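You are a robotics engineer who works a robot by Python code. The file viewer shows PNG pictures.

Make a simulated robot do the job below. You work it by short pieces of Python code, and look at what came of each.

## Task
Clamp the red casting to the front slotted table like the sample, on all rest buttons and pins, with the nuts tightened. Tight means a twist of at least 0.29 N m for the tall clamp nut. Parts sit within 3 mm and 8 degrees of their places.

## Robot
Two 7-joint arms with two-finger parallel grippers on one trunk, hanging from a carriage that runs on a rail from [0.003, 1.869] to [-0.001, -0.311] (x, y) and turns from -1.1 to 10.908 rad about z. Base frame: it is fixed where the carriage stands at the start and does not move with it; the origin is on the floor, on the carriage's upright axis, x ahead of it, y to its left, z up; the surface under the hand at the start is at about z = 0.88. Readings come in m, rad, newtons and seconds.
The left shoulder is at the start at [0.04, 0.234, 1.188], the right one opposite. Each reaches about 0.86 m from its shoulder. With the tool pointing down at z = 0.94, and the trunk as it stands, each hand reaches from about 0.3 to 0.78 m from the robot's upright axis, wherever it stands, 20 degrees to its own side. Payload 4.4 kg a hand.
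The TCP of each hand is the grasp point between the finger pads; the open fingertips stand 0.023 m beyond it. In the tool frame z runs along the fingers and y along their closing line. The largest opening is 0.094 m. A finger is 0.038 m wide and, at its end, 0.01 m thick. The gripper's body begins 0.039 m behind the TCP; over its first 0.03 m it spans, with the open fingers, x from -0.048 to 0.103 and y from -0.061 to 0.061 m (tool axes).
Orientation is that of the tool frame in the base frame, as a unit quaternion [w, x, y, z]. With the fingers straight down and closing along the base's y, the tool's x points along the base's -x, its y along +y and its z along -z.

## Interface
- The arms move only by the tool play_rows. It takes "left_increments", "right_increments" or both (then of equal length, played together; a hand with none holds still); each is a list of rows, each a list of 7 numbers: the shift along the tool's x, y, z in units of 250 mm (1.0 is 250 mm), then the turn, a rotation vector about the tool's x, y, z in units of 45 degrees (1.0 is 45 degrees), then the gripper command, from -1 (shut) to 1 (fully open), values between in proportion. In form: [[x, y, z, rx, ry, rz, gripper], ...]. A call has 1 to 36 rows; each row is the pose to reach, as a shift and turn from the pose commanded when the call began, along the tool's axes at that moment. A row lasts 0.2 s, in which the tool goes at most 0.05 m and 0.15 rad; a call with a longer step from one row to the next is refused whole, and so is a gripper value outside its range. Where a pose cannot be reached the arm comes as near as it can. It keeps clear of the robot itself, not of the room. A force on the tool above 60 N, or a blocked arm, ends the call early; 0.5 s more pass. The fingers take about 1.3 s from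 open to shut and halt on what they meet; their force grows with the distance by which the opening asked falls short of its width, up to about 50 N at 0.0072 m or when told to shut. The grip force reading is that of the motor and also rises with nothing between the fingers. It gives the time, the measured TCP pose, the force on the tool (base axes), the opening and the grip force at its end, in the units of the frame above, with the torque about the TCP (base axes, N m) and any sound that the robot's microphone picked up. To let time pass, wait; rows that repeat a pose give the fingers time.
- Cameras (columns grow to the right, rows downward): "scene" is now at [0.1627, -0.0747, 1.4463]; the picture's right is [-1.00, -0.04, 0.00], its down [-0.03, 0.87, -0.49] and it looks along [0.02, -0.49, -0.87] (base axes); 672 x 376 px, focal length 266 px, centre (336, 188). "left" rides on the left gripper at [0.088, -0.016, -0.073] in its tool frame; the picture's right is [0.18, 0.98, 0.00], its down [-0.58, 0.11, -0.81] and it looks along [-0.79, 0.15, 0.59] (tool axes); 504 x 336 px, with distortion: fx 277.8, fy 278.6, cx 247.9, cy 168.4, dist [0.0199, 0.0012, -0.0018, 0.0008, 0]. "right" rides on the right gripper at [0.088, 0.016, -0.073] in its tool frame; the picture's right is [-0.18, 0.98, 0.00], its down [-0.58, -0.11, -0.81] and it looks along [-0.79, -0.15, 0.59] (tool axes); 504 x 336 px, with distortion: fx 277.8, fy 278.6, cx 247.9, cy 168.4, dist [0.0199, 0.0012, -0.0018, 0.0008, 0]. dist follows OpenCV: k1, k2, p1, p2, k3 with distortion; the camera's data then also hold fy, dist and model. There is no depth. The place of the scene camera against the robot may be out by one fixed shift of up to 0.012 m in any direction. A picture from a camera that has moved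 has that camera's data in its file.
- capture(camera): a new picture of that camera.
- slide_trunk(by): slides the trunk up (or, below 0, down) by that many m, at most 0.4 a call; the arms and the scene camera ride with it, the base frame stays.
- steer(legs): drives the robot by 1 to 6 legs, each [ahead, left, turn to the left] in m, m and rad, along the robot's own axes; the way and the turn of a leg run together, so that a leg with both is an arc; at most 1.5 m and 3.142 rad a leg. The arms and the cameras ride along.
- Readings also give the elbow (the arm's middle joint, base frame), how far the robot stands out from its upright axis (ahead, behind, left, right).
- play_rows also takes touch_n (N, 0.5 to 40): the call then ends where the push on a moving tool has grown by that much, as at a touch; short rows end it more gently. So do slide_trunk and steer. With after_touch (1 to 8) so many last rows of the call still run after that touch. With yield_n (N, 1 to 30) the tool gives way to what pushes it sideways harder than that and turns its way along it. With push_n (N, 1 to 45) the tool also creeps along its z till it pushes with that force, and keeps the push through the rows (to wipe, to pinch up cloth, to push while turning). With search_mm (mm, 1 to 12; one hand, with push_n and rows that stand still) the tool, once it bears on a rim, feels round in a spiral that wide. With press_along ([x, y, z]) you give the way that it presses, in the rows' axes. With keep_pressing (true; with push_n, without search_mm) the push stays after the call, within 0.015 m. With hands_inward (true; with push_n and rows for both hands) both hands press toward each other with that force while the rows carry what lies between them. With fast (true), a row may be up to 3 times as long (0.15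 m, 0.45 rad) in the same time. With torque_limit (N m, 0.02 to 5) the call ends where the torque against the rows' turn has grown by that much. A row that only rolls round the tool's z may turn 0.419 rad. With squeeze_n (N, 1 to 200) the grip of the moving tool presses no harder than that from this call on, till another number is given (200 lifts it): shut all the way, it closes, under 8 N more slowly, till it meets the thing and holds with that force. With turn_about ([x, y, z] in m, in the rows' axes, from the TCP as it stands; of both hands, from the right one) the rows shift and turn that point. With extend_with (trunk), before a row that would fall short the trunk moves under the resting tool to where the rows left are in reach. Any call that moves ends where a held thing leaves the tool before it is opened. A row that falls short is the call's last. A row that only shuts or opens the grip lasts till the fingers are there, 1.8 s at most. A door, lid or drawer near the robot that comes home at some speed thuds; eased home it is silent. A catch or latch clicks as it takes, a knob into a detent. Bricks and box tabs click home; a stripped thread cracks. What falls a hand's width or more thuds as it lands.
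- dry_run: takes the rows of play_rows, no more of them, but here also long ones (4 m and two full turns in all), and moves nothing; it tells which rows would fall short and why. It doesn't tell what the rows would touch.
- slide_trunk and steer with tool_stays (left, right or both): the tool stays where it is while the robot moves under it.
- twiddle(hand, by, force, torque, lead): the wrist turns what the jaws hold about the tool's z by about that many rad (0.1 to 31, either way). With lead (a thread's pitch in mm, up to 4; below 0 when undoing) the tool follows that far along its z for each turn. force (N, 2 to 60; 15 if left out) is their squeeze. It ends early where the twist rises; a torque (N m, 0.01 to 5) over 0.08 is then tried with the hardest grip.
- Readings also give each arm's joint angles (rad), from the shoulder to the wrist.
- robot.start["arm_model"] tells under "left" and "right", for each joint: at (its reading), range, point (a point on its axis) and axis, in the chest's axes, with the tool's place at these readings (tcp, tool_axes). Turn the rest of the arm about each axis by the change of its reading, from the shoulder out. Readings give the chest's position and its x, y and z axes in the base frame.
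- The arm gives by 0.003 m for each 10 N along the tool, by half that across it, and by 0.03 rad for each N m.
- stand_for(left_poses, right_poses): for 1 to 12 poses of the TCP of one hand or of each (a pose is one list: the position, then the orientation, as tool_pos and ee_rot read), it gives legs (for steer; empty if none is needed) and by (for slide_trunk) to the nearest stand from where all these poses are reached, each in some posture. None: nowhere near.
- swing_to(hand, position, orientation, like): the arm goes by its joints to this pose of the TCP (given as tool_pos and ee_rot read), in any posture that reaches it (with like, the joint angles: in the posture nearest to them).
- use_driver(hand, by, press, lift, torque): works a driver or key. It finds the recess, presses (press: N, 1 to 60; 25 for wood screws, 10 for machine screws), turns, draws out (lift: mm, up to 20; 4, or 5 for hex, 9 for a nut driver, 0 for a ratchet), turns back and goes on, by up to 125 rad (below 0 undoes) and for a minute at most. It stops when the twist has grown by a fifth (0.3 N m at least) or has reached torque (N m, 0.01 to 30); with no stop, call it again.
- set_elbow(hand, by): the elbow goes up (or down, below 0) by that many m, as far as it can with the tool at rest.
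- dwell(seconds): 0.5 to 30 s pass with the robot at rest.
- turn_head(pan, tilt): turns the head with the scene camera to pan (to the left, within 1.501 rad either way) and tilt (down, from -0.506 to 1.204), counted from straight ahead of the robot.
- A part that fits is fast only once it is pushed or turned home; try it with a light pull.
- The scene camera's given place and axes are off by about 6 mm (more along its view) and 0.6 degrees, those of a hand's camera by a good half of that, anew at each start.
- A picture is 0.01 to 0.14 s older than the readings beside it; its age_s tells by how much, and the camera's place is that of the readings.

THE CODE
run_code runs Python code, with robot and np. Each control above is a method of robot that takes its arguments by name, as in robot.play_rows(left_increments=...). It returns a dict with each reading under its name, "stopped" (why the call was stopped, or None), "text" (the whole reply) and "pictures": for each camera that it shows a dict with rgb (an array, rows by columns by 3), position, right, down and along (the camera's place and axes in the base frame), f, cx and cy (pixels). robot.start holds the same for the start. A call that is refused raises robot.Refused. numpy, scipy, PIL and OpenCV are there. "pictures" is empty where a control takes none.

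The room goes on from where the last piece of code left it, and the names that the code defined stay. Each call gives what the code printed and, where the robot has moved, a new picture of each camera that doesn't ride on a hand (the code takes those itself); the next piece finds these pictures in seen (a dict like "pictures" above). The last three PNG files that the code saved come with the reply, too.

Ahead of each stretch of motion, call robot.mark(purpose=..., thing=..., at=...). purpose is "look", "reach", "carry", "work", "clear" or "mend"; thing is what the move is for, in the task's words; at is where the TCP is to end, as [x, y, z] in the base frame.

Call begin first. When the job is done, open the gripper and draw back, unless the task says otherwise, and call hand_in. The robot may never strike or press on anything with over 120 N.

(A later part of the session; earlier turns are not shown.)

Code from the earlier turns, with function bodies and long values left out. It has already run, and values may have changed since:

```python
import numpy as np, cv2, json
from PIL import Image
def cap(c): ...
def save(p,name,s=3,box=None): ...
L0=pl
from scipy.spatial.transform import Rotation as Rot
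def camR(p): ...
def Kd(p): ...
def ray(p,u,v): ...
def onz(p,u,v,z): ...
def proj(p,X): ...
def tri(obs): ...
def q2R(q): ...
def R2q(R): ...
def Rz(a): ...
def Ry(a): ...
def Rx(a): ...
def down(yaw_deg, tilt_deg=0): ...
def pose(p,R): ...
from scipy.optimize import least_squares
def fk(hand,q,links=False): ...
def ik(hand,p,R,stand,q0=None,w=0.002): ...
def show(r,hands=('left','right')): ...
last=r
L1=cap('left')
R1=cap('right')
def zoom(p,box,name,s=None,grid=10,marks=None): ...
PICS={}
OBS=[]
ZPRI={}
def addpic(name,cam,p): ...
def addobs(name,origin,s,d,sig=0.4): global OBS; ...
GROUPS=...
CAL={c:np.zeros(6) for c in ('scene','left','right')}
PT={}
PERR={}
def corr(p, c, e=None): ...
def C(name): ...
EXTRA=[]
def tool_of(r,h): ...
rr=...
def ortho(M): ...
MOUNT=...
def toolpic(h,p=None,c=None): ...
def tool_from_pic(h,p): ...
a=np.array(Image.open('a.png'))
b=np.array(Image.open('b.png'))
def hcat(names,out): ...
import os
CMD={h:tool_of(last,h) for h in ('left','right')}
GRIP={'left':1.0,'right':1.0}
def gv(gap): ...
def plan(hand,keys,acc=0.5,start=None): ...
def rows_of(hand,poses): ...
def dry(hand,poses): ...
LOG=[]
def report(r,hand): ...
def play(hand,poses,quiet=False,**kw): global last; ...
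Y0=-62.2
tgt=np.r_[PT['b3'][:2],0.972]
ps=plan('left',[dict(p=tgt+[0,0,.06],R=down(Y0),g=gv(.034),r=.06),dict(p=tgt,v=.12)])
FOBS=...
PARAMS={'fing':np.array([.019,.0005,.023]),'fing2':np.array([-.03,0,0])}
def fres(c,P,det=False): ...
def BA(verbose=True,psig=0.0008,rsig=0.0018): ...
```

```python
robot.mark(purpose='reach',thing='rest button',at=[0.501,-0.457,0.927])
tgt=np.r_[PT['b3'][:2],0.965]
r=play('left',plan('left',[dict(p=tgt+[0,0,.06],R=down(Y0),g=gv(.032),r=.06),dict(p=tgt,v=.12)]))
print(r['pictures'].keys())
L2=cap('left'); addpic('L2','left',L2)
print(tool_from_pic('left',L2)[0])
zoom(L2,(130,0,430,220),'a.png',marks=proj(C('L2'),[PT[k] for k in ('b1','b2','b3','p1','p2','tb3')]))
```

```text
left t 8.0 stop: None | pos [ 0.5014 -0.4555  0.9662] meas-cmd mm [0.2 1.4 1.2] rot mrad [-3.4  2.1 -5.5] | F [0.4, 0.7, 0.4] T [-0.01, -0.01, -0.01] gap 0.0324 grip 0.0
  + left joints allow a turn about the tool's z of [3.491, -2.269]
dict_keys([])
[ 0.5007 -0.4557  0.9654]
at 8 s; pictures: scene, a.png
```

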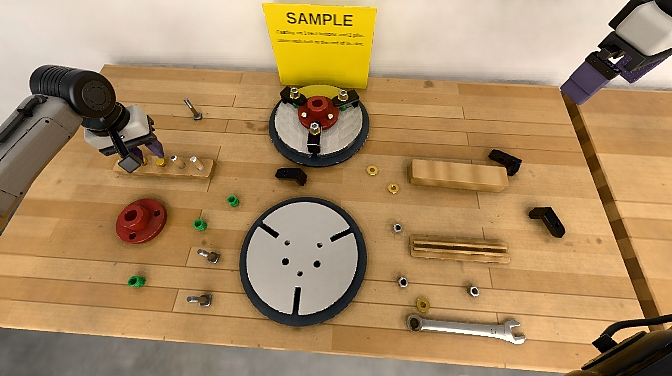

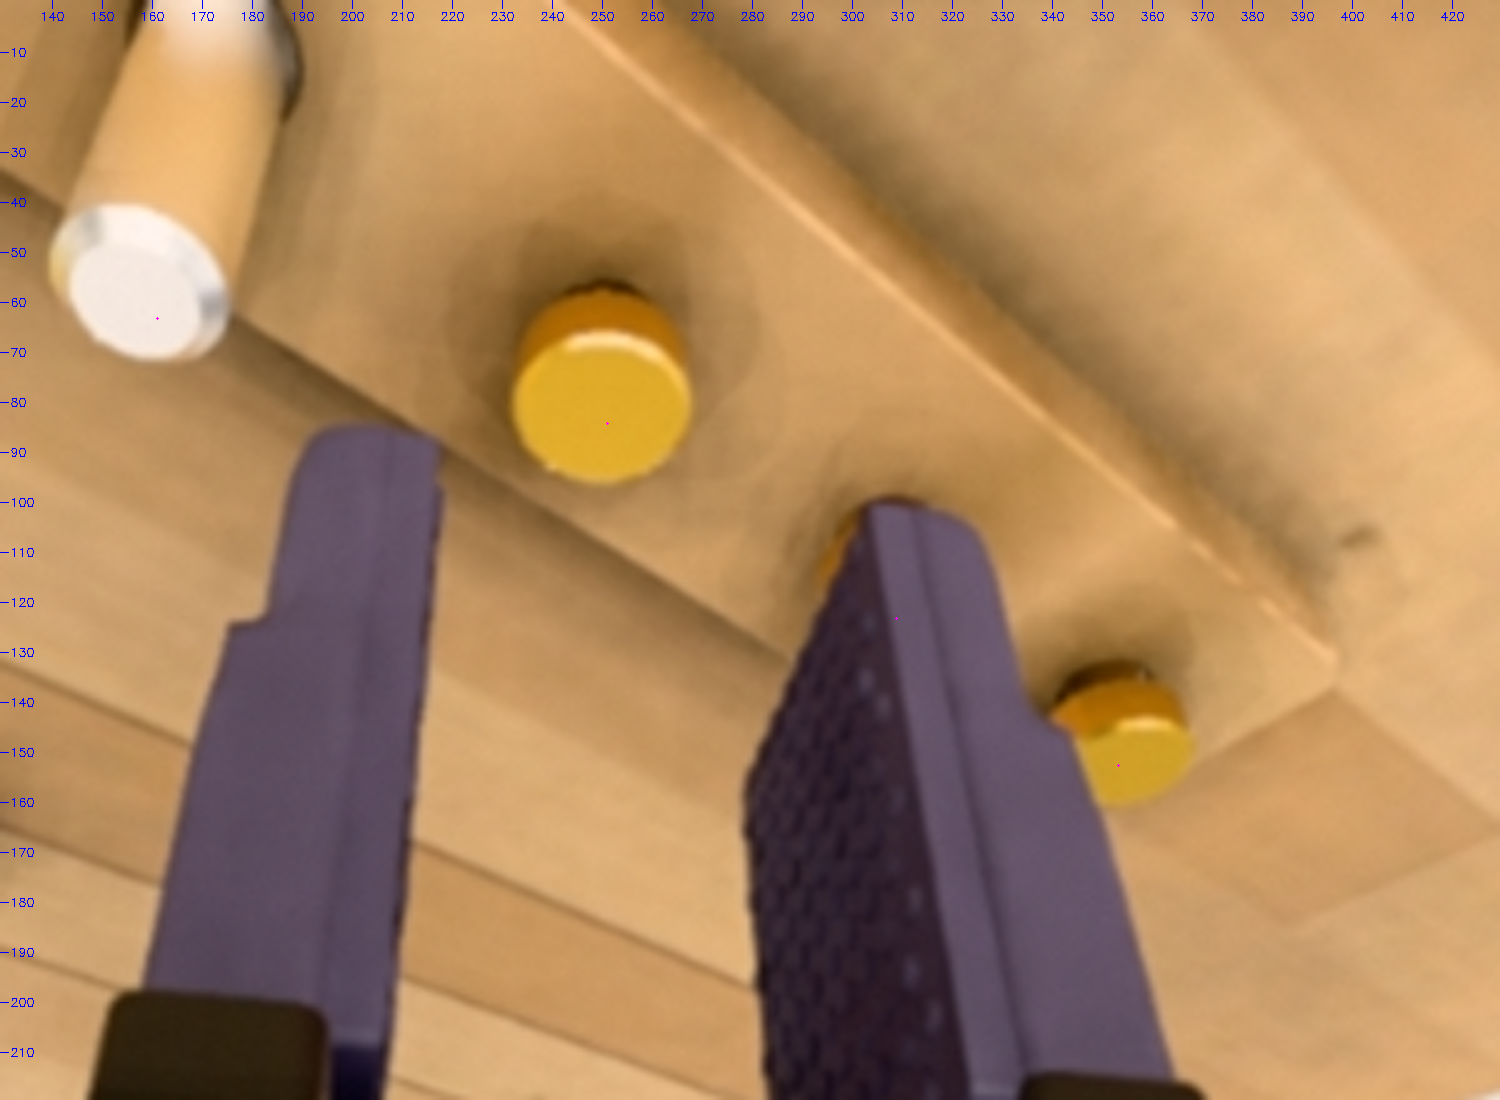

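```python
from scipy.ndimage import map_coordinates, gaussian_filter
def topview(p,c,z,half,name=None,res=None,marks=None,circles=None,yaw=None):
    # picture warped on the plane z; columns: -x to the right (as the scene camera), rows: +y downward
    n=900; res=2*half/n
    g=(np.arange(n)+.5-n/2)*res; XX,YY=np.meshgrid(c[0]-g,c[1]+g)
    uv=proj(p,np.stack([XX.ravel(),YY.ravel(),np.full(XX.size,z)],1)).reshape(n,n,2).astype(np.float32)
    im=cv2.remap(p['rgb'],uv[...,0],uv[...,1],cv2.INTER_CUBIC)
    px=lambda x,y:(int(round(((c[0]-x)/res+n/2-.5)*16)),int(round(((y-c[1])/res+n/2-.5)*16)))
    st=0.005 if half<=.03 else .01 if half<=.08 else .02
    for x in np.arange(np.ceil((c[0]-half)/st)*st,c[0]+half,st):
        X=px(x,0)[0]//16; cv2.line(im,(X,0),(X,8),(0,0,255),1); cv2.putText(im,'%d'%round(x*1000),(X-14,20),0,.4,(0,0,255),1)
    for y in np.arange(np.ceil((c[1]-half)/st)*st,c[1]+half,st):
        Y=px(0,y)[1]//16; cv2.line(im,(0,Y),(8,Y),(0,0,255),1); cv2.putText(im,'%d'%round(y*1000),(10,Y+4),0,.4,(0,0,255),1)
    for m in (marks if marks is not None else []): cv2.circle(im,px(m[0],m[1]),32,(255,0,255),-1,cv2.LINE_AA,4)
    for m in (circles or []): cv2.circle(im,px(m[0],m[1]),int(m[2]/res*16),(0,255,255),1,cv2.LINE_AA,4)
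    if name: Image.fromarray(im).save(name)
    return im
def fitcircle(p,c,z,r,dr=0.002,arc=None,sign=0,fixr=False,n=72,its=2,chan=None):
    img=gaussian_filter(p['rgb'].astype(float),(.5,.5,0)); c=np.array(c[:2],float)
    ang=np.linspace(0,2*np.pi,n,endpoint=False) if arc is None else np.radians(np.linspace(arc[0],arc[1],n))
    for it in range(its):
        rs=np.linspace(r-dr,r+dr,61); d=np.stack([np.cos(ang),np.sin(ang)],1)
        X=c+d[:,None,:]*rs[None,:,None]; uv=proj(p,np.c_[X.reshape(-1,2),np.full(n*61,z)])
        v=np.stack([map_coordinates(img[...,k],[uv[:,1],uv[:,0]],order=3,mode='nearest') for k in range(3)],1).reshape(n,61,3)
        g=np.gradient(v,axis=1)
        sc=np.linalg.norm(g,axis=2) if sign==0 else sign*(g@(np.array(chan) if chan is not None else np.ones(3)/3))
        j=sc.argmax(1); ok=(j>0)&(j<60); E=(c+d*rs[j][:,None])[ok]
        s=least_squares(lambda x:(np.linalg.norm(E-x[:2],axis=1)-(r if fixr else x[2]))*1e3,np.r_[c,r],loss='cauchy',f_scale=.2,x_scale=1e-3)
        c=s.x[:2]; r=r if fixr else s.x[2]; dr*=.7
    return np.r_[c,z],r,float(np.median(np.abs(s.fun))),int(ok.sum())
addobs('L2',(130,0),5,dict(b3=(602,415),b1=(1128,766),p1=(142,289)),0.6)
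FOBS['left']+=[((1,-1,0),217.5,88.0,.0324),((1,1,0),303.3,100.1,.0324),((-1,1,0),277.8,160,.0324)]
BA(); fres(CAL,PT,True)
for k in ('fing','b1','b2','b3','p1','p2','hL','hR','hN','j1'): print(k,PT[k])
print(fitcircle(C('L2'),PT['b3'],PT['b3'][2]-.0007,.009,arc=(-170,50)))
topview(C('L2'),PT['b3'],PT['b3'][2],.03,'a.png',marks=[PT['b3']])
```

```text
cost 31.1 n 133
{'L1': {'cfar': [-1.9, -0.4]}}
scene [3.7476 3.7726 2.2974] [ 0.4864 -0.1215 -0.1467]
left [-2.558  -6.76    5.2423] [-0.228   0.1201  0.0374]
right [-2.081  -0.8765  1.0025] [ 0.0666  0.2792 -0.1354]
left [[0.3, -0.0], [-0.1, 1.3], [-0.2, -0.1], [-0.4, 0.4], [-0.4, -0.2], [0.3, -0.1], [-0.0, -0.5], [0.1, 0.5], [0.2, -2.3]]
right [[0.1, 0.1], [-0.0, 0.2], [0.0, -0.2], [-0.3, 0.0], [-0.5, 0.0], [0.4, 0.0]]
fing [0.0186 0.001  0.0228]
b1 [ 0.5885 -0.4561  0.9125]
b2 [ 0.5438 -0.4559  0.9124]
b3 [ 0.4995 -0.4558  0.9125]
p1 [ 0.4552 -0.4556  0.9352]
p2 [ 0.4112 -0.4555  0.9345]
hL [ 0.1828 -0.2912  0.9114]
hR [ 0.1174 -0.2909  0.9114]
hN [ 0.15   -0.2342  0.9114]
j1 [ 0.3878 -0.4018  0.8837]
(array([ 0.4996, -0.4561,  0.9118]), np.float64(0.008894113040776397), 0.08758310207904271, 72)
at 8 s; pictures: a.png
```

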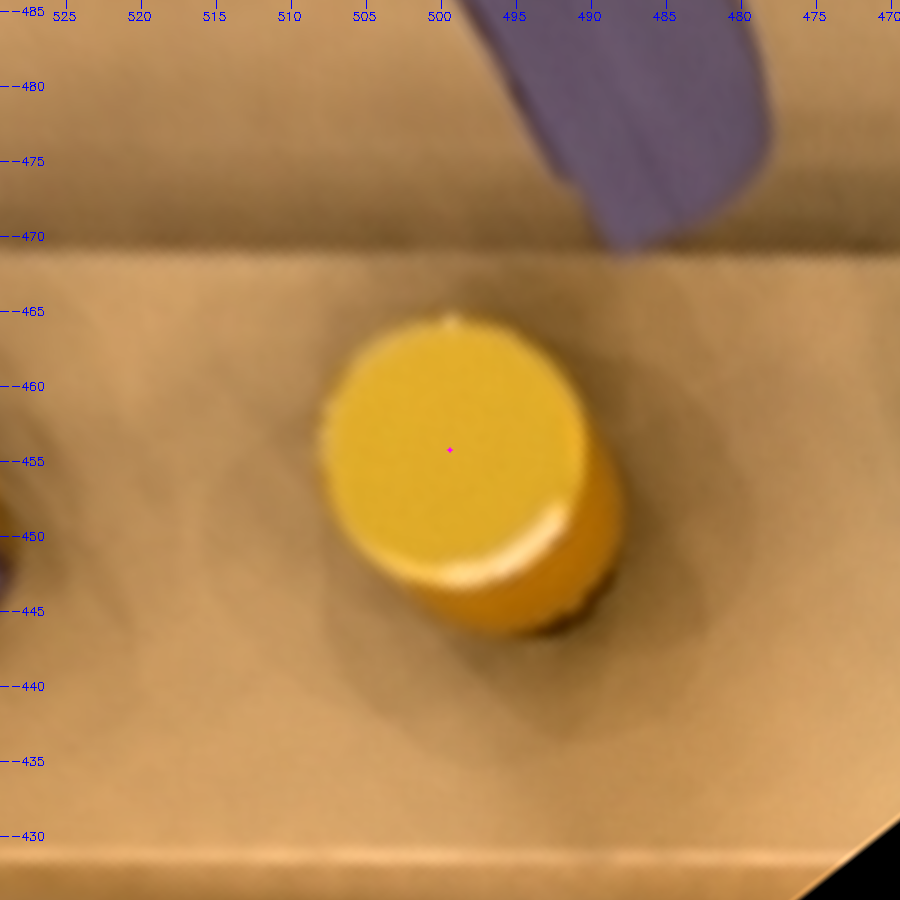

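```python
CMDAT={'L2':CMD['left']}
def toolat(name):
    h,p=PICS[name]; pos,R=tool_from_pic(h,p); e=PERR.get(name,np.zeros(6))
    dR=Rot.from_rotvec(e[3:]).as_matrix(); cam=np.array(p['position'])+e[:3]
    return cam+dR@(pos-np.array(p['position'])),dR@R
def look(h,name):
    p=cap(h); addpic(name,h,p); CMDAT[name]=CMD[h]; PERR.pop(name,None); return p
def aim(name,X):
    # commanded position that brings the tool to X as seen from that picture
    return CMDAT[name][0]+np.array(X)-toolat(name)[0]
print(toolat('L2')[0],CMDAT['L2'][0])
g=aim('L2',PT['b3']+[0,0,.016])
r=play('left',plan('left',[dict(p=g,g=gv(.028),v=.06)]))
L3=look('left','L3'); print(toolat('L3')[0])
zoom(L3,(130,0,430,220),'a.png',marks=proj(C('L3'),[PT[k] for k in ('b1','b2','b3','p1','p2','tb3')]))
```

```text
[ 0.5011 -0.4564  0.9652] [ 0.5012 -0.4569  0.965 ]
left t 9.2 stop: None | pos [ 0.5009 -0.4562  0.9293] meas-cmd mm [1.3 0.1 1. ] rot mrad [-3.4  2.1 -5.5] | F [-0.1, -0.3, 0.3] T [-0.02, -0.01, 0.05] gap 0.0284 grip 0.0
  + left joints allow a turn about the tool's z of [3.491, -2.443]
[ 0.4997 -0.4559  0.9299]
at 9 s; pictures: scene, a.png
```

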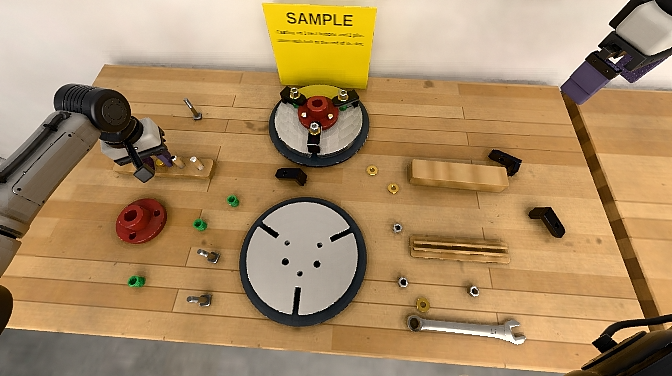

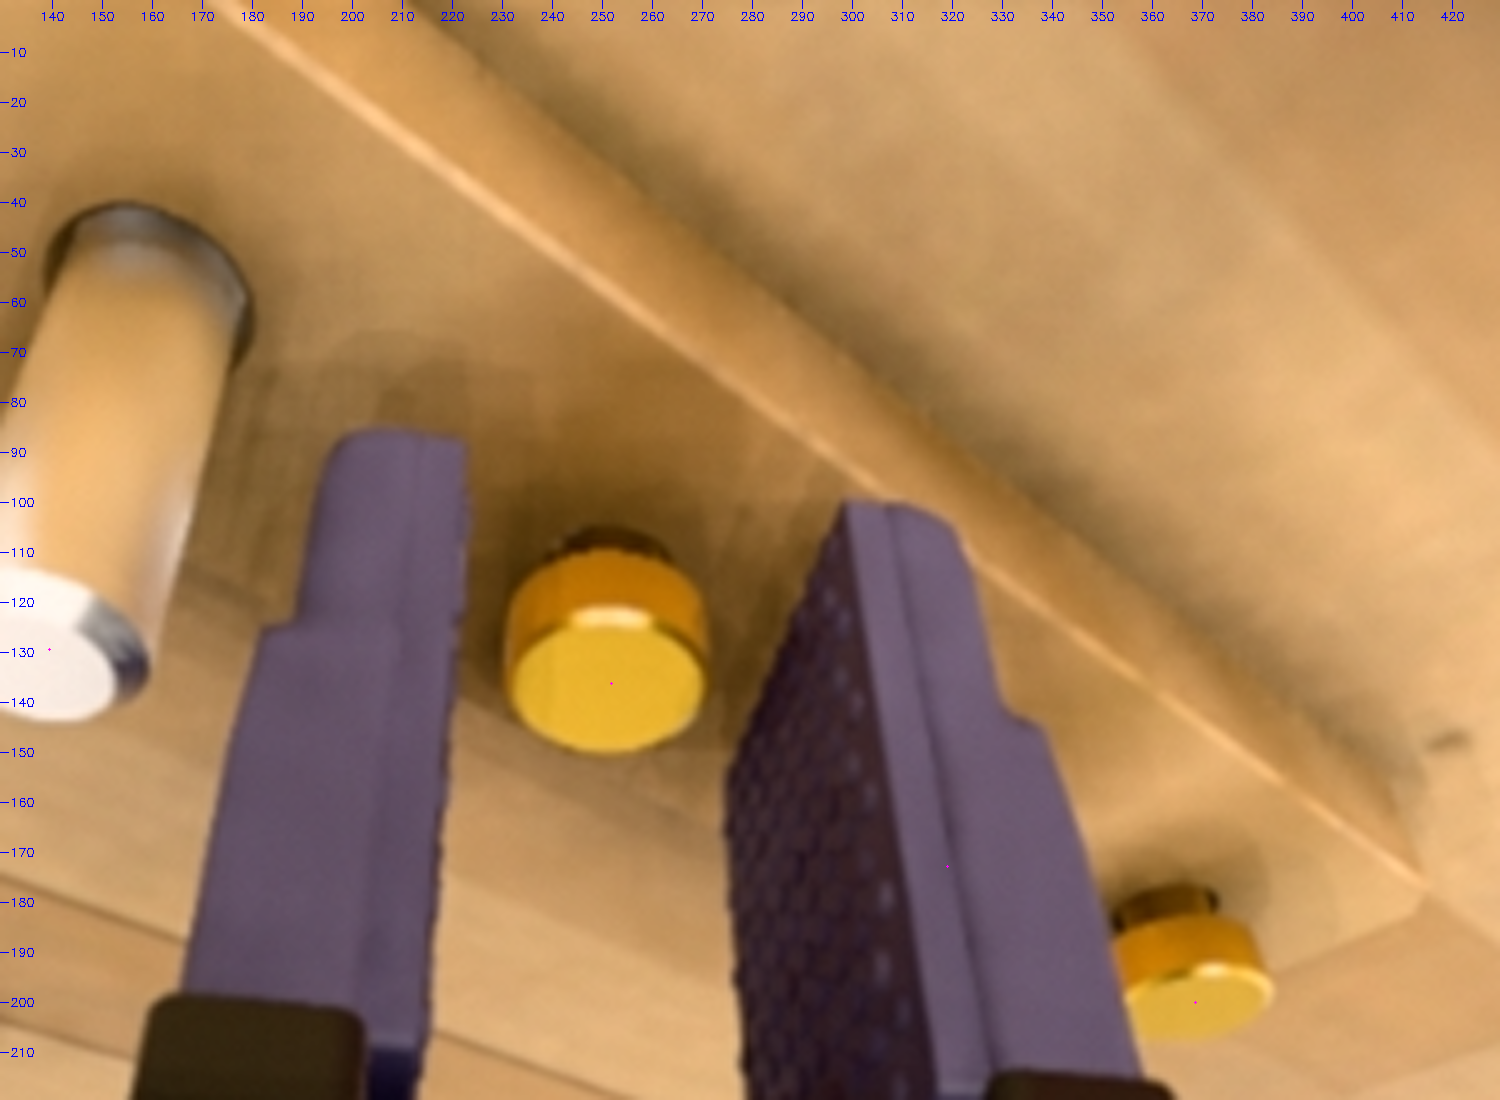

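```python
addobs('L3',(130,0),5,dict(b3=(607,689),b1=(1190,1005)),0.6)
def grip(h,g=-1,n=1,**kw):
    p,R=CMD[h]; return play(h,[(p,R,g)]*n,**kw)
r=grip('left')
L4=look('left','L4')
assert 0.013<r['left_finger_gap']<0.019
robot.mark(purpose='carry',thing='rest button',at=[0.183,-0.291,0.936])
p0=CMD['left'][0]; t=np.r_[PT['hL'][:2],0.972]
r=play('left',plan('left',[dict(p=p0+[0,0,.025],v=.06,r=0),dict(p=[p0[0],p0[1],1.02],v=.15,r=.04),dict(p=[t[0],t[1],1.02],r=.035),dict(p=t,v=.1)]))
L5=look('left','L5')
zoom(L4,(130,0,430,220),'a.png')
zoom(L5,(100,0,400,220),'b.png',marks=proj(C('L5'),[PT[k] for k in ('hL','hR','hN','pL','pR','sL')]))
```

```text
left t 10.1 stop: None | pos [ 0.5008 -0.4563  0.9293] meas-cmd mm [ 1.2 -0.   1. ] rot mrad [-3.4  2.1 -5.5] | F [-0.7, 0.4, -0.1] T [0.02, 0.02, -0.03] gap 0.0159 grip 49.5
  + left_mean force [-0.18, 0.09, -0.04]
  + right_mean force [0.14, -0.15, -0.18]
  + left joints allow a turn about the tool's z of [3.491, -2.443]
left t 13.8 stop: None | pos [ 0.1829 -0.29    0.9743] meas-cmd mm [0.1 1.2 2.3] rot mrad [ 3.8  2.4 -1.1] | F [0.0, -0.2, -0.5] T [0.03, -0.01, 0.02] gap 0.0158 grip 49.9
  + left joints allow a turn about the tool's z of [4.712, -1.222]
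at 14 s; pictures: scene, a.png, b.png
```

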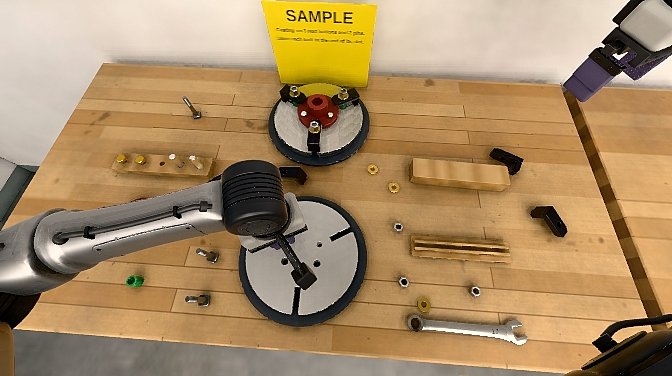

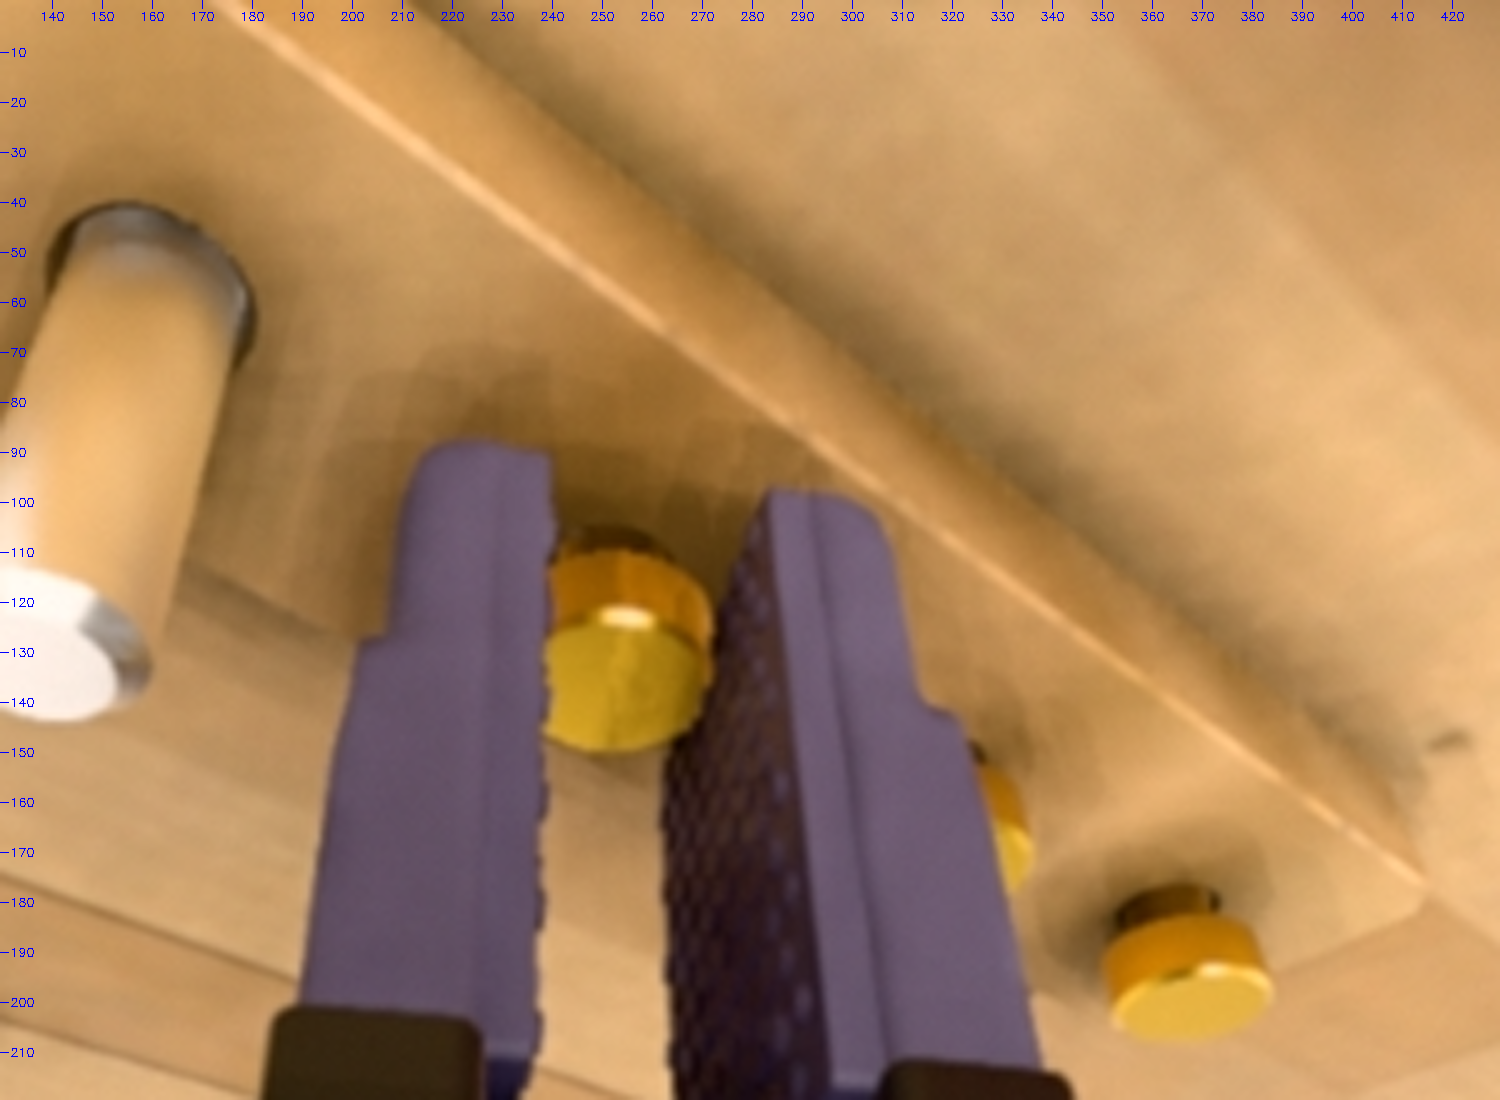

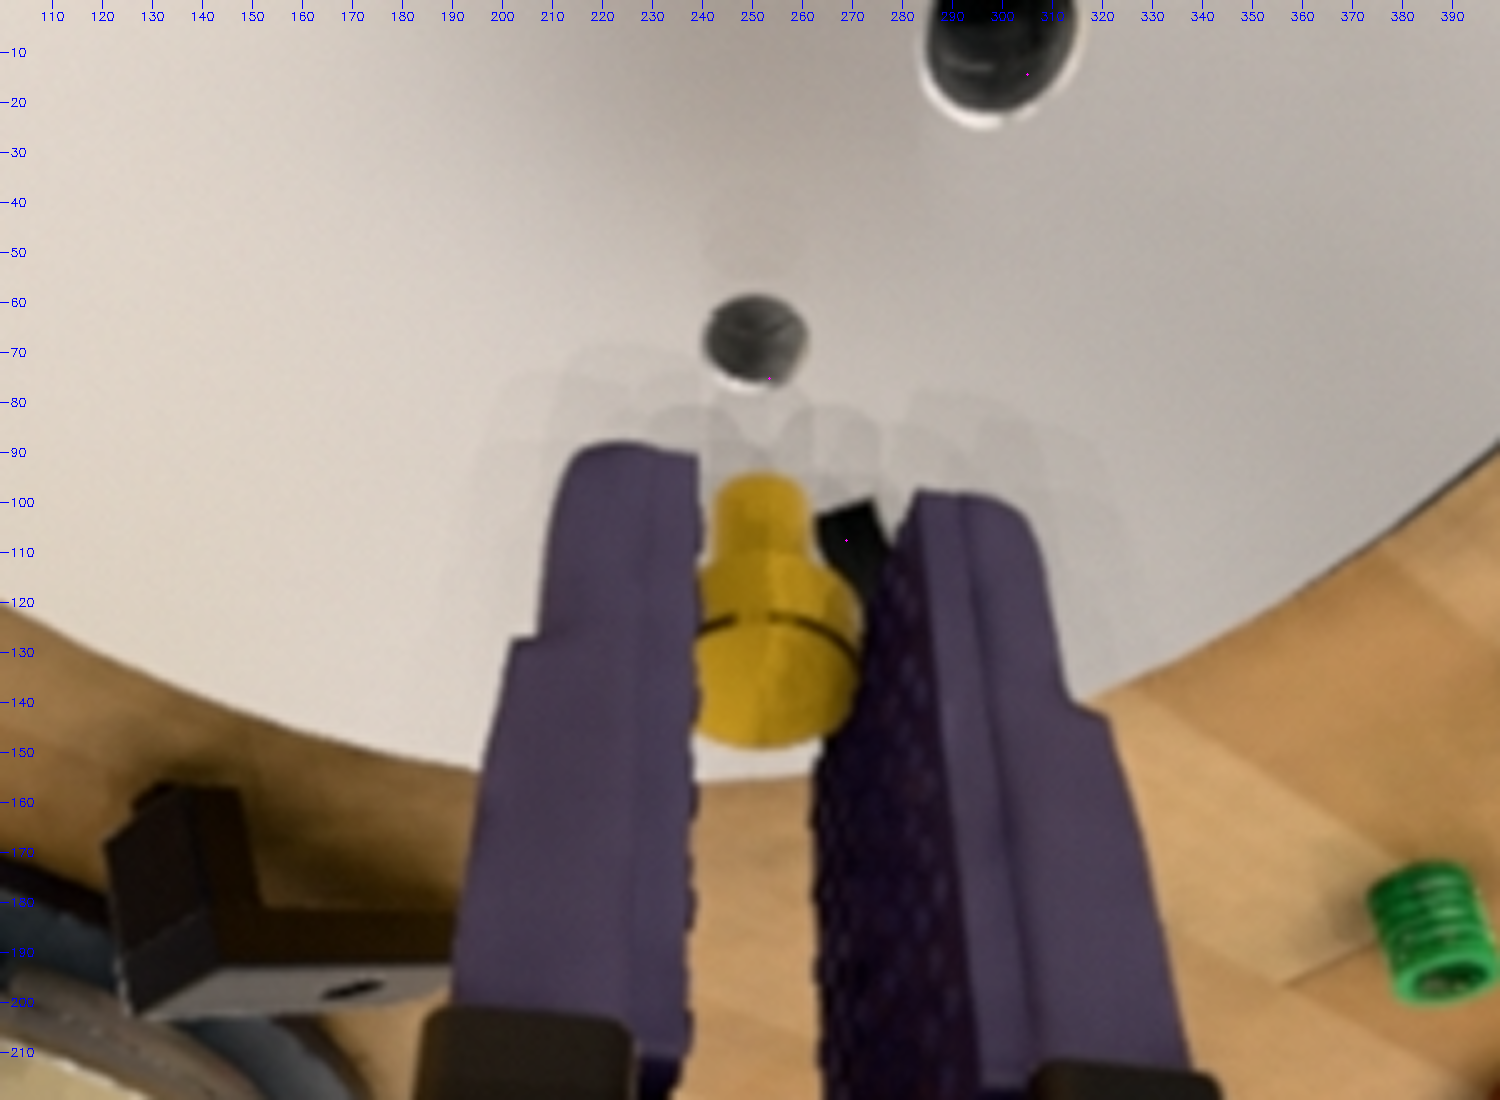

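```python
def obs_circle(name,key,c,z,r,sig=0.4,**kw):
    global OBS
    X,rr,e,n=fitcircle(C(name),c,z,r,**kw); uv=proj(C(name),X)[0]
    OBS=[o for o in OBS if not(o[0]==name and o[1]==key)]; OBS.append((name,key,uv[0],uv[1],sig))
    print(name,key,X,'r',round(rr*1e3,2),'err',round(e,2),n,np.round(uv,1)); return X
def zpx(origin,s,X,Y): return origin[0]+X/s-.5,origin[1]+Y/s-.5
c=onz(C('L5'),*zpx((100,0),5,755,344),.911); obs_circle('L5','hL',c,.911,.0054,dr=.001)
c=onz(C('L5'),*zpx((100,0),5,1002,40),.911); obs_circle('L5','pL',c,.911,.0078,dr=.001,arc=(-190,30),sig=.7)
addobs('L4',(130,0),5,dict(b1=(1192,1005)),0.6)
BA()
for k in ('fing','b1','b2','b3','p1','p2','hL','hR','hN','pL','pR','j1'): print(k,PT[k])
for n in ('L2','L3','L4','L5'): print(n,toolat(n)[0],CMDAT[n][0],PERR[n][:3]*1e3)
def circ(c,r,n=40): 
    a=np.linspace(0,2*np.pi,n,endpoint=False); return np.array(c)+r*np.stack([np.cos(a),np.sin(a),0*a],1)
tp,tR=toolat('L3'); bt=tR.T@(PT['b3']-tp); print('button top in tool',bt)
TP=toolpic('left')
m=np.r_[proj(TP,circ(bt,.0082)),proj(TP,circ(bt+[0,0,.008],.009)),proj(TP,circ(bt+[0,0,.024],.0045))]
zoom(L5,(210,40,300,160),'a.png',marks=m)
topview(C('L5'),PT['hL']+[0,.01,0],PT['hL'][2],.04,'b.png',marks=[PT['hL'],PT['pL']])
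```

```text
L5 hL [ 0.1789 -0.2887  0.911 ] r 5.1 err 0.08 68 [250.6  67.4]
L5 pL [ 0.1777 -0.2531  0.911 ] r 7.38 err 0.03 20 [300.2   7.9]
cost 35.2 n 143
{'L1': {'cfar': [-1.9, -0.3]}}
scene [5.912  5.0127 2.3799] [ 0.5823 -0.2513 -0.124 ]
left [-2.5094 -6.8358  5.1639] [-0.2763  0.099   0.0195]
right [-1.9722 -0.8823  0.9423] [ 0.0594  0.2278 -0.1501]
fing [0.0186 0.001  0.0228]
b1 [ 0.589  -0.4567  0.9119]
b2 [ 0.5441 -0.4565  0.9119]
b3 [ 0.4997 -0.4564  0.9119]
p1 [ 0.4552 -0.4561  0.9347]
p2 [ 0.4112 -0.456   0.9339]
hL [ 0.1821 -0.292   0.9063]
hR [ 0.1165 -0.2922  0.9063]
hN [ 0.1494 -0.2349  0.9063]
pL [ 0.1808 -0.2547  0.9063]
pR [ 0.1184 -0.2551  0.9063]
j1 [ 0.3883 -0.4023  0.8821]
L2 [ 0.5011 -0.4567  0.9651] [ 0.5012 -0.4569  0.965 ] [ 0.365  -0.9487 -0.2557]
L3 [ 0.4997 -0.4555  0.9296] [ 0.4996 -0.4563  0.9283] [-0.0582  0.3753 -0.293 ]
L4 [ 0.4996 -0.4557  0.9297] [ 0.4996 -0.4563  0.9283] [-0.0155  0.2793 -0.267 ]
L5 [ 0.1819 -0.2916  0.9743] [ 0.1828 -0.2912  0.972 ] [ 0.7861 -0.3281  0.626 ]
button top in tool [-0.0007 -0.0004  0.0177]
at 14 s; pictures: a.png, b.png
```

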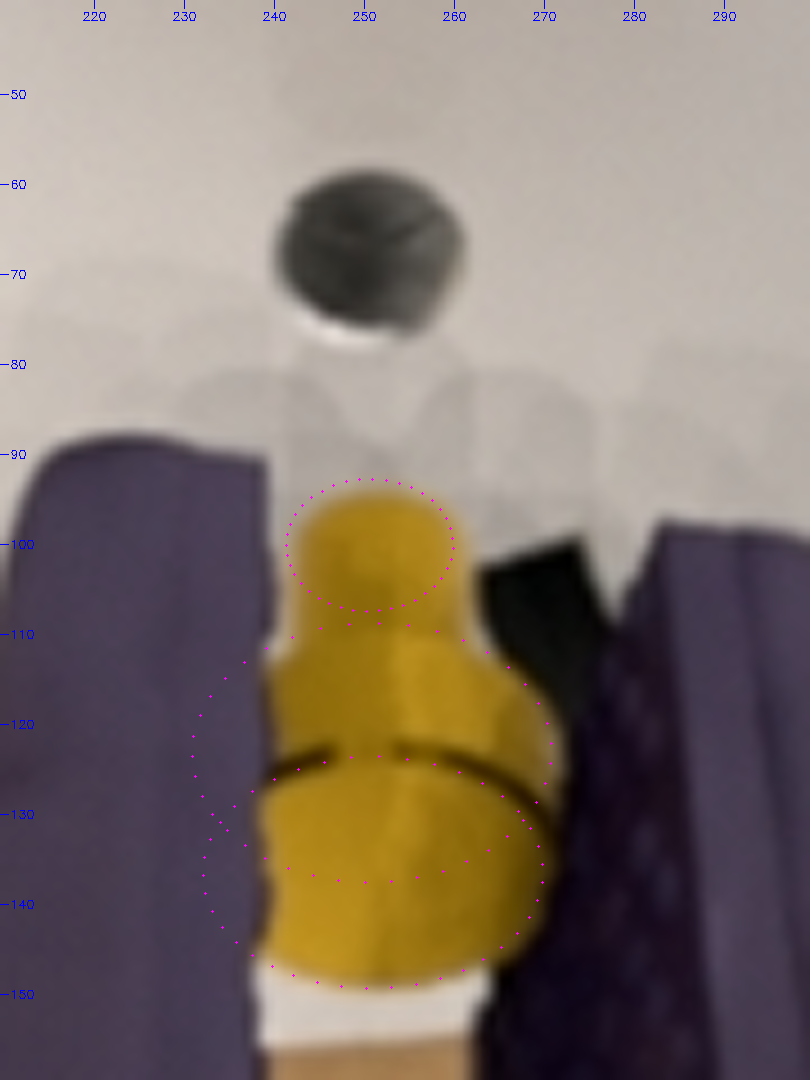

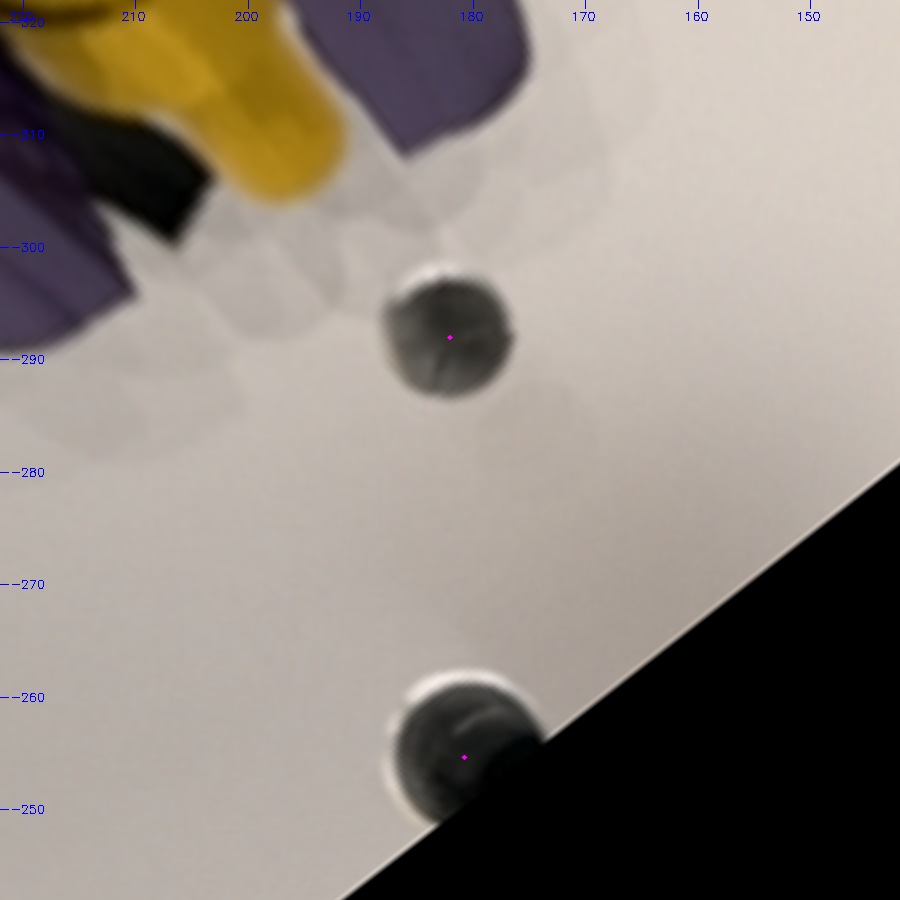

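```python
addobs('L5',(210,40),9,dict(hL=(369,259)),0.4)
tip=np.array([-.0007,.0003,.0407])
H=onz(C('L5'),*zpx((210,40),9,369,259),.9063); print(H)
g=aim('L5',H+[0,0,.004]-toolat('L5')[1]@tip)
r=play('left',plan('left',[dict(p=g,v=.05)]))
L6=look('left','L6'); print(toolat('L6')[0])
zoom(L6,(210,40,330,160),'a.png',marks=np.r_[proj(C('L6'),circ(H,.0057)),proj(TP,circ(tip+[0,0,.004],.0057,12))])
```

```text
[ 0.1823 -0.2924  0.9063]
left t 14.8 stop: None | pos [ 0.184  -0.2903  0.9507] meas-cmd mm [1.5 1.4 2. ] rot mrad [ 2.7  0.7 -5.5] | F [0.0, 0.1, -0.5] T [0.01, 0.02, 0.0] gap 0.0158 grip 49.9
  + left joints allow a turn about the tool's z of [4.712, -1.396]
[ 0.182  -0.2909  0.951 ]
at 15 s; pictures: scene, a.png
```

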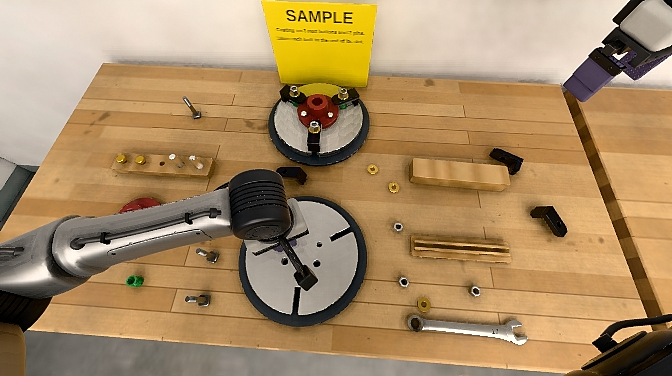

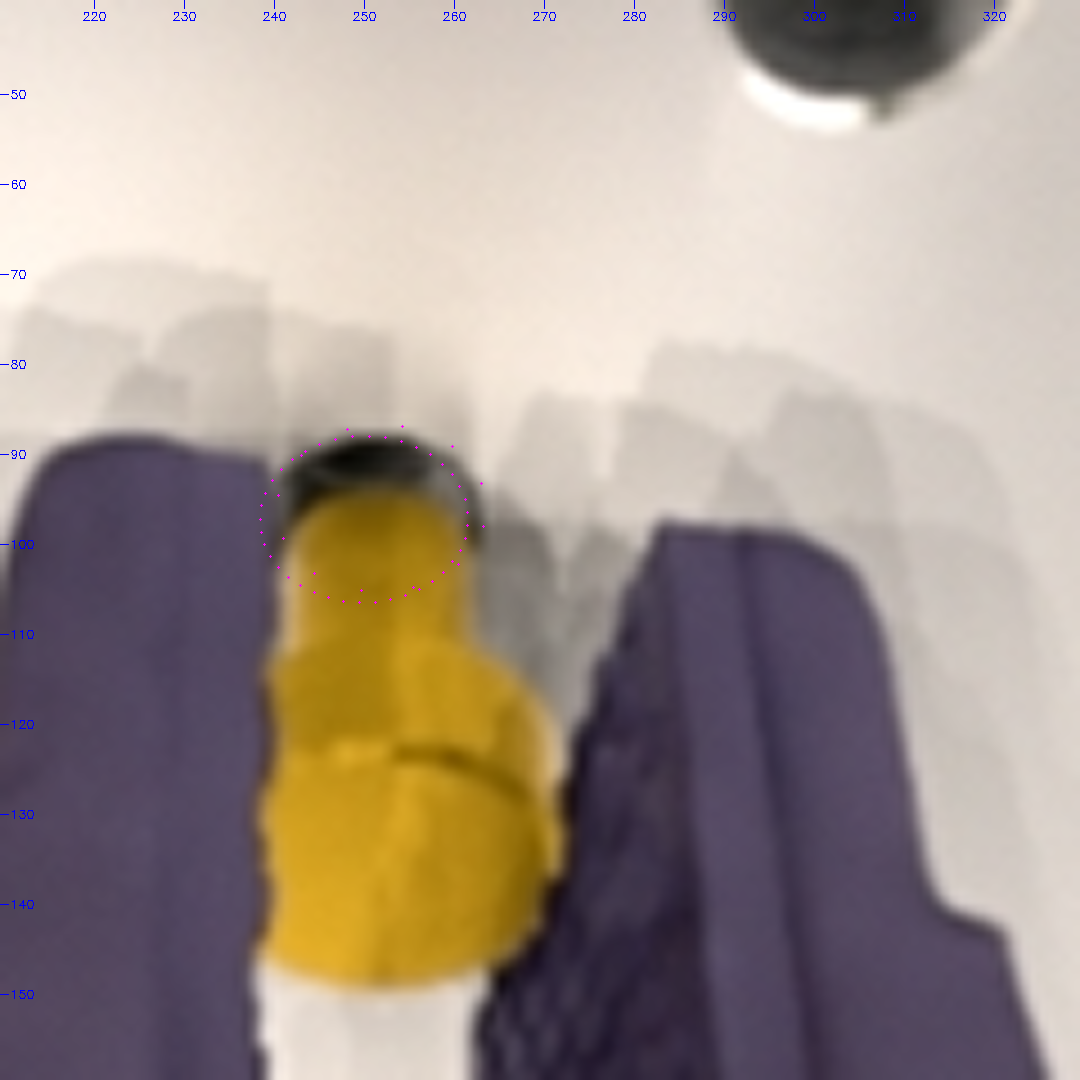

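```python
def line(h,d,step=0.004,g=None,R=None):
    p,R0_=CMD[h]; d=np.array(d,float); n=max(1,int(np.ceil(np.linalg.norm(d)/step)))
    return [(p+d*(i+1)/n,R0_ if R is None else R,GRIP[h] if g is None else g) for i in range(n)]
pre=CMD['left']
d=toolat('L6')[1]@np.array([-.0004,0,0])+[0,0,-.024]
r=play('left',line('left',d),touch_n=6)
print(r['text'])
L7=look('left','L7'); print(toolat('L7')[0])
zoom(L7,(170,20,350,180),'a.png')
```

```text
left t 15.8 stop: stopped in row 2 (left hand): the force on the tool changed by as much as was asked; the commanded pose now lies on the row's line, as far along as the tool got | pos [ 0.1839 -0.2904  0.9506] meas-cmd mm [ 1.2  1.6 25.9] rot mrad [ 2.7  0.7 -5.5] | F [-0.2, 0.3, -0.3] T [0.06, 0.07, 0.03] gap 0.0158 grip 49.5
  + left joints allow a turn about the tool's z of [4.712, -1.396]
  + stopped in row 2 (left hand) the force on the tool changed by as much as was asked; the commanded pose now lies on the row's line, as far along as the tool got
time: 15.8
left_tool_pos: [0.1839, -0.2904, 0.9506]
left_ee_rot: [-0.001, 0.519, 0.855, 0.001]
left_contact_force: [-0.2, 0.3, -0.3]
left_wrist_torque: [0.06, 0.07, 0.03]
left_finger_gap: 0.0158
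left_grip_force: 49.5
left_joint angles: [1.374, 0.363, -1.602, 2.098, 1.365, -1.576, 1.735]
left_elbow: [0.4838, -0.1625, 1.1152]
right_tool_pos: [-0.2997, -0.5108, 1.1619]
right_ee_rot: [0.0, 0.516, 0.856, -0.001]
right_contact_force: [-0.7, 0.0, -0.4]
right_wrist_torque: [-0.02, 0.03, 0.04]
right_finger_gap: 0.0938
right_grip_force: 0.1
right_joint angles: [-0.389, 1.511, 0.848, 1.998, 1.717, -2.009, 0.424]
right_elbow: [-0.5095, -0.3075, 1.182]
left joints allow a turn about the tool's z of: [4.712, -1.396]
trunk travel left (down, up): [-0.326, 0.444]
robot x, y, heading: [-0.001, 0.0294, -1.086]
stands out: [0.461, 0.094, 0.397, 0.677]
chest position: [0.0004, 0.0303, 1.1882]
chest axes: [[0.4661, -0.8847, -0.0001], [0.8847, 0.4661, 0.0], [0.0, 0.0, 1.0]]
head pan, tilt: [-0.421, 1.15]
stopped in row 2 (left hand): the force on the tool changed by as much as was asked; the commanded pose now lies on the row's line, as far along as the tool got
[ 0.1819 -0.291   0.9508]
at 16 s; pictures: scene, a.png
```

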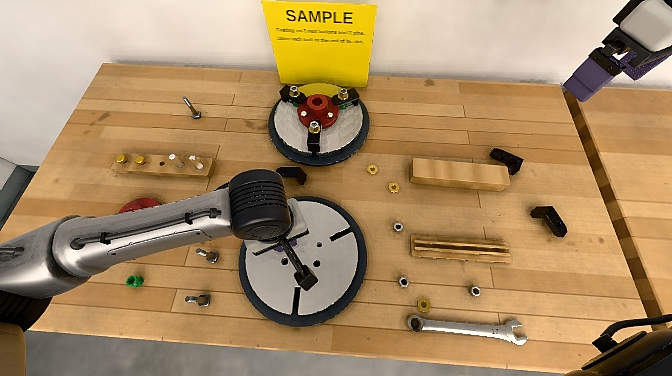

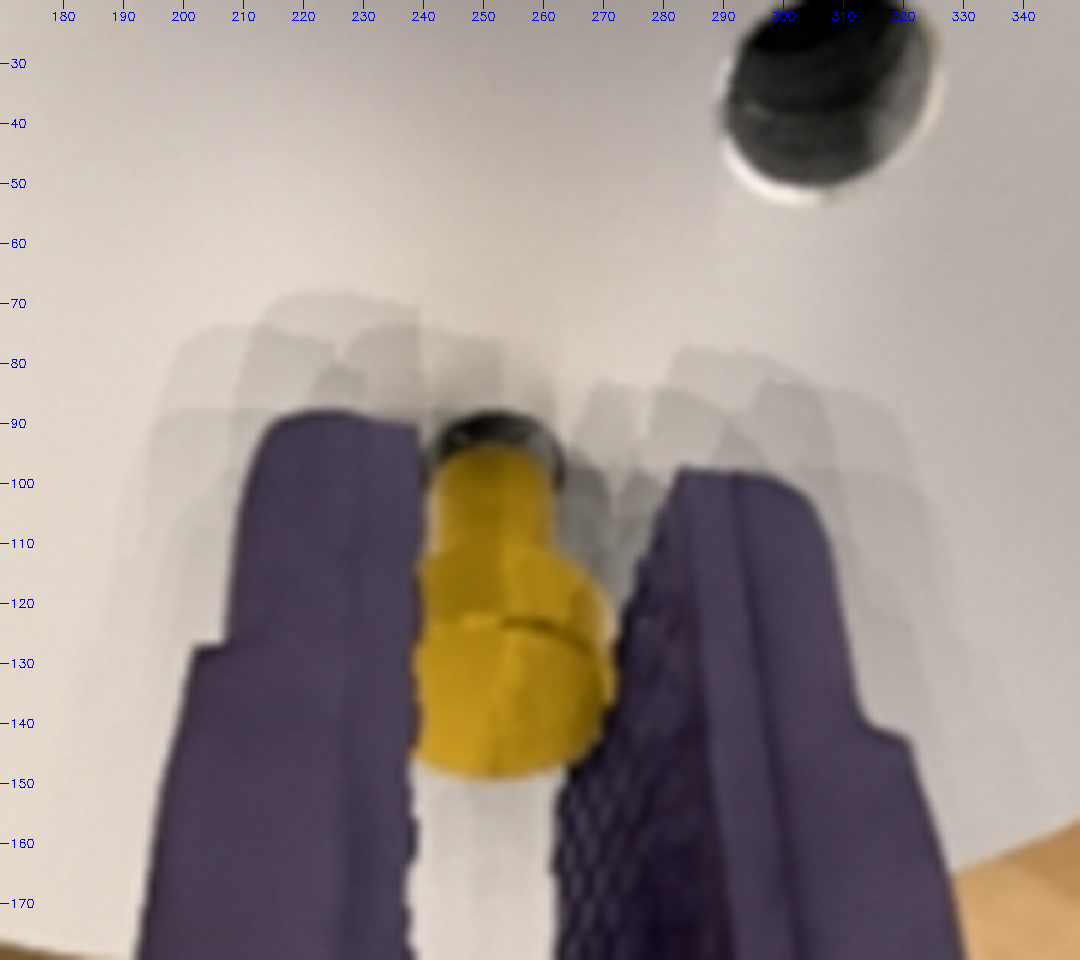

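```python
for n in ('L6','L7'):
    c=onz(C(n),307.5,33.5,.9063); obs_circle(n,'pL',c,.9063,.0076,dr=.001,sig=.5,sign=1)
    c=onz(C(n),251.3,97.3,.9063); obs_circle(n,'hL',c,.9063,.0056,dr=.001,arc=(40,200),sign=1,fixr=True,sig=.5)
c=onz(C('L5'),300,8,.9063); obs_circle('L5','pL',c,.9063,.0076,dr=.001,arc=(-190,30),sig=.7,sign=1)
BA()
for k in ('hL','hR','hN','pL','pR','j1'): print(k,PT[k])
for n in ('L5','L6','L7'): print(n,toolat(n)[0],CMDAT[n][0],PERR[n][:3]*1e3)
a=topview(C('L5'),[.182,-.273],PT['hL'][2],.032,marks=[PT['hL'],PT['pL']]);b=topview(C('L6'),[.182,-.273],PT['hL'][2],.032,marks=[PT['hL'],PT['pL']])
Image.fromarray(np.concatenate([a,b],1)).save('a.png')
```

```text
L6 pL [ 0.1805 -0.2538  0.9063] r 6.82 err 0.05 72 [306.6  34.5]
L6 hL [ 0.1829 -0.2917  0.9063] r 5.6 err 0.08 72 [251.7  97.2]
L7 pL [ 0.1807 -0.2538  0.9063] r 6.76 err 0.03 72 [307.4  35. ]
L7 hL [ 0.183  -0.2917  0.9063] r 5.6 err 0.04 72 [252.3  97.4]
L5 pL [ 0.1816 -0.2533  0.9063] r 8.45 err 0.19 53 [303.9   6.2]
cost 41.9 n 151
{'L1': {'cfar': [-1.9, -0.3]}, 'L5': {'pL': [-2.4, -0.1]}}
scene [5.6292 5.4455 2.1712] [ 0.5941 -0.233  -0.0972]
left [-2.4991 -6.8056  5.1891] [-0.2608  0.0929  0.032 ]
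right [-1.9399 -0.8598  0.9666] [ 0.0722  0.2128 -0.1439]
hL [ 0.1826 -0.2919  0.9065]
hR [ 0.1167 -0.2918  0.9065]
hN [ 0.1496 -0.2345  0.9065]
pL [ 0.1807 -0.2539  0.9065]
pR [ 0.1185 -0.2547  0.9065]
j1 [ 0.3883 -0.4022  0.8821]
L5 [ 0.1822 -0.2917  0.9736] [ 0.1828 -0.2912  0.972 ] [ 1.0655 -0.5437 -0.0116]
L6 [ 0.1819 -0.291   0.9513] [ 0.1825 -0.2917  0.9487] [-0.0857 -0.0797  0.2953]
L7 [ 0.1816 -0.2911  0.9512] [ 0.1839 -0.2904  0.9506] [-0.2055 -0.0722  0.3155]
at 16 s; pictures: a.png
```

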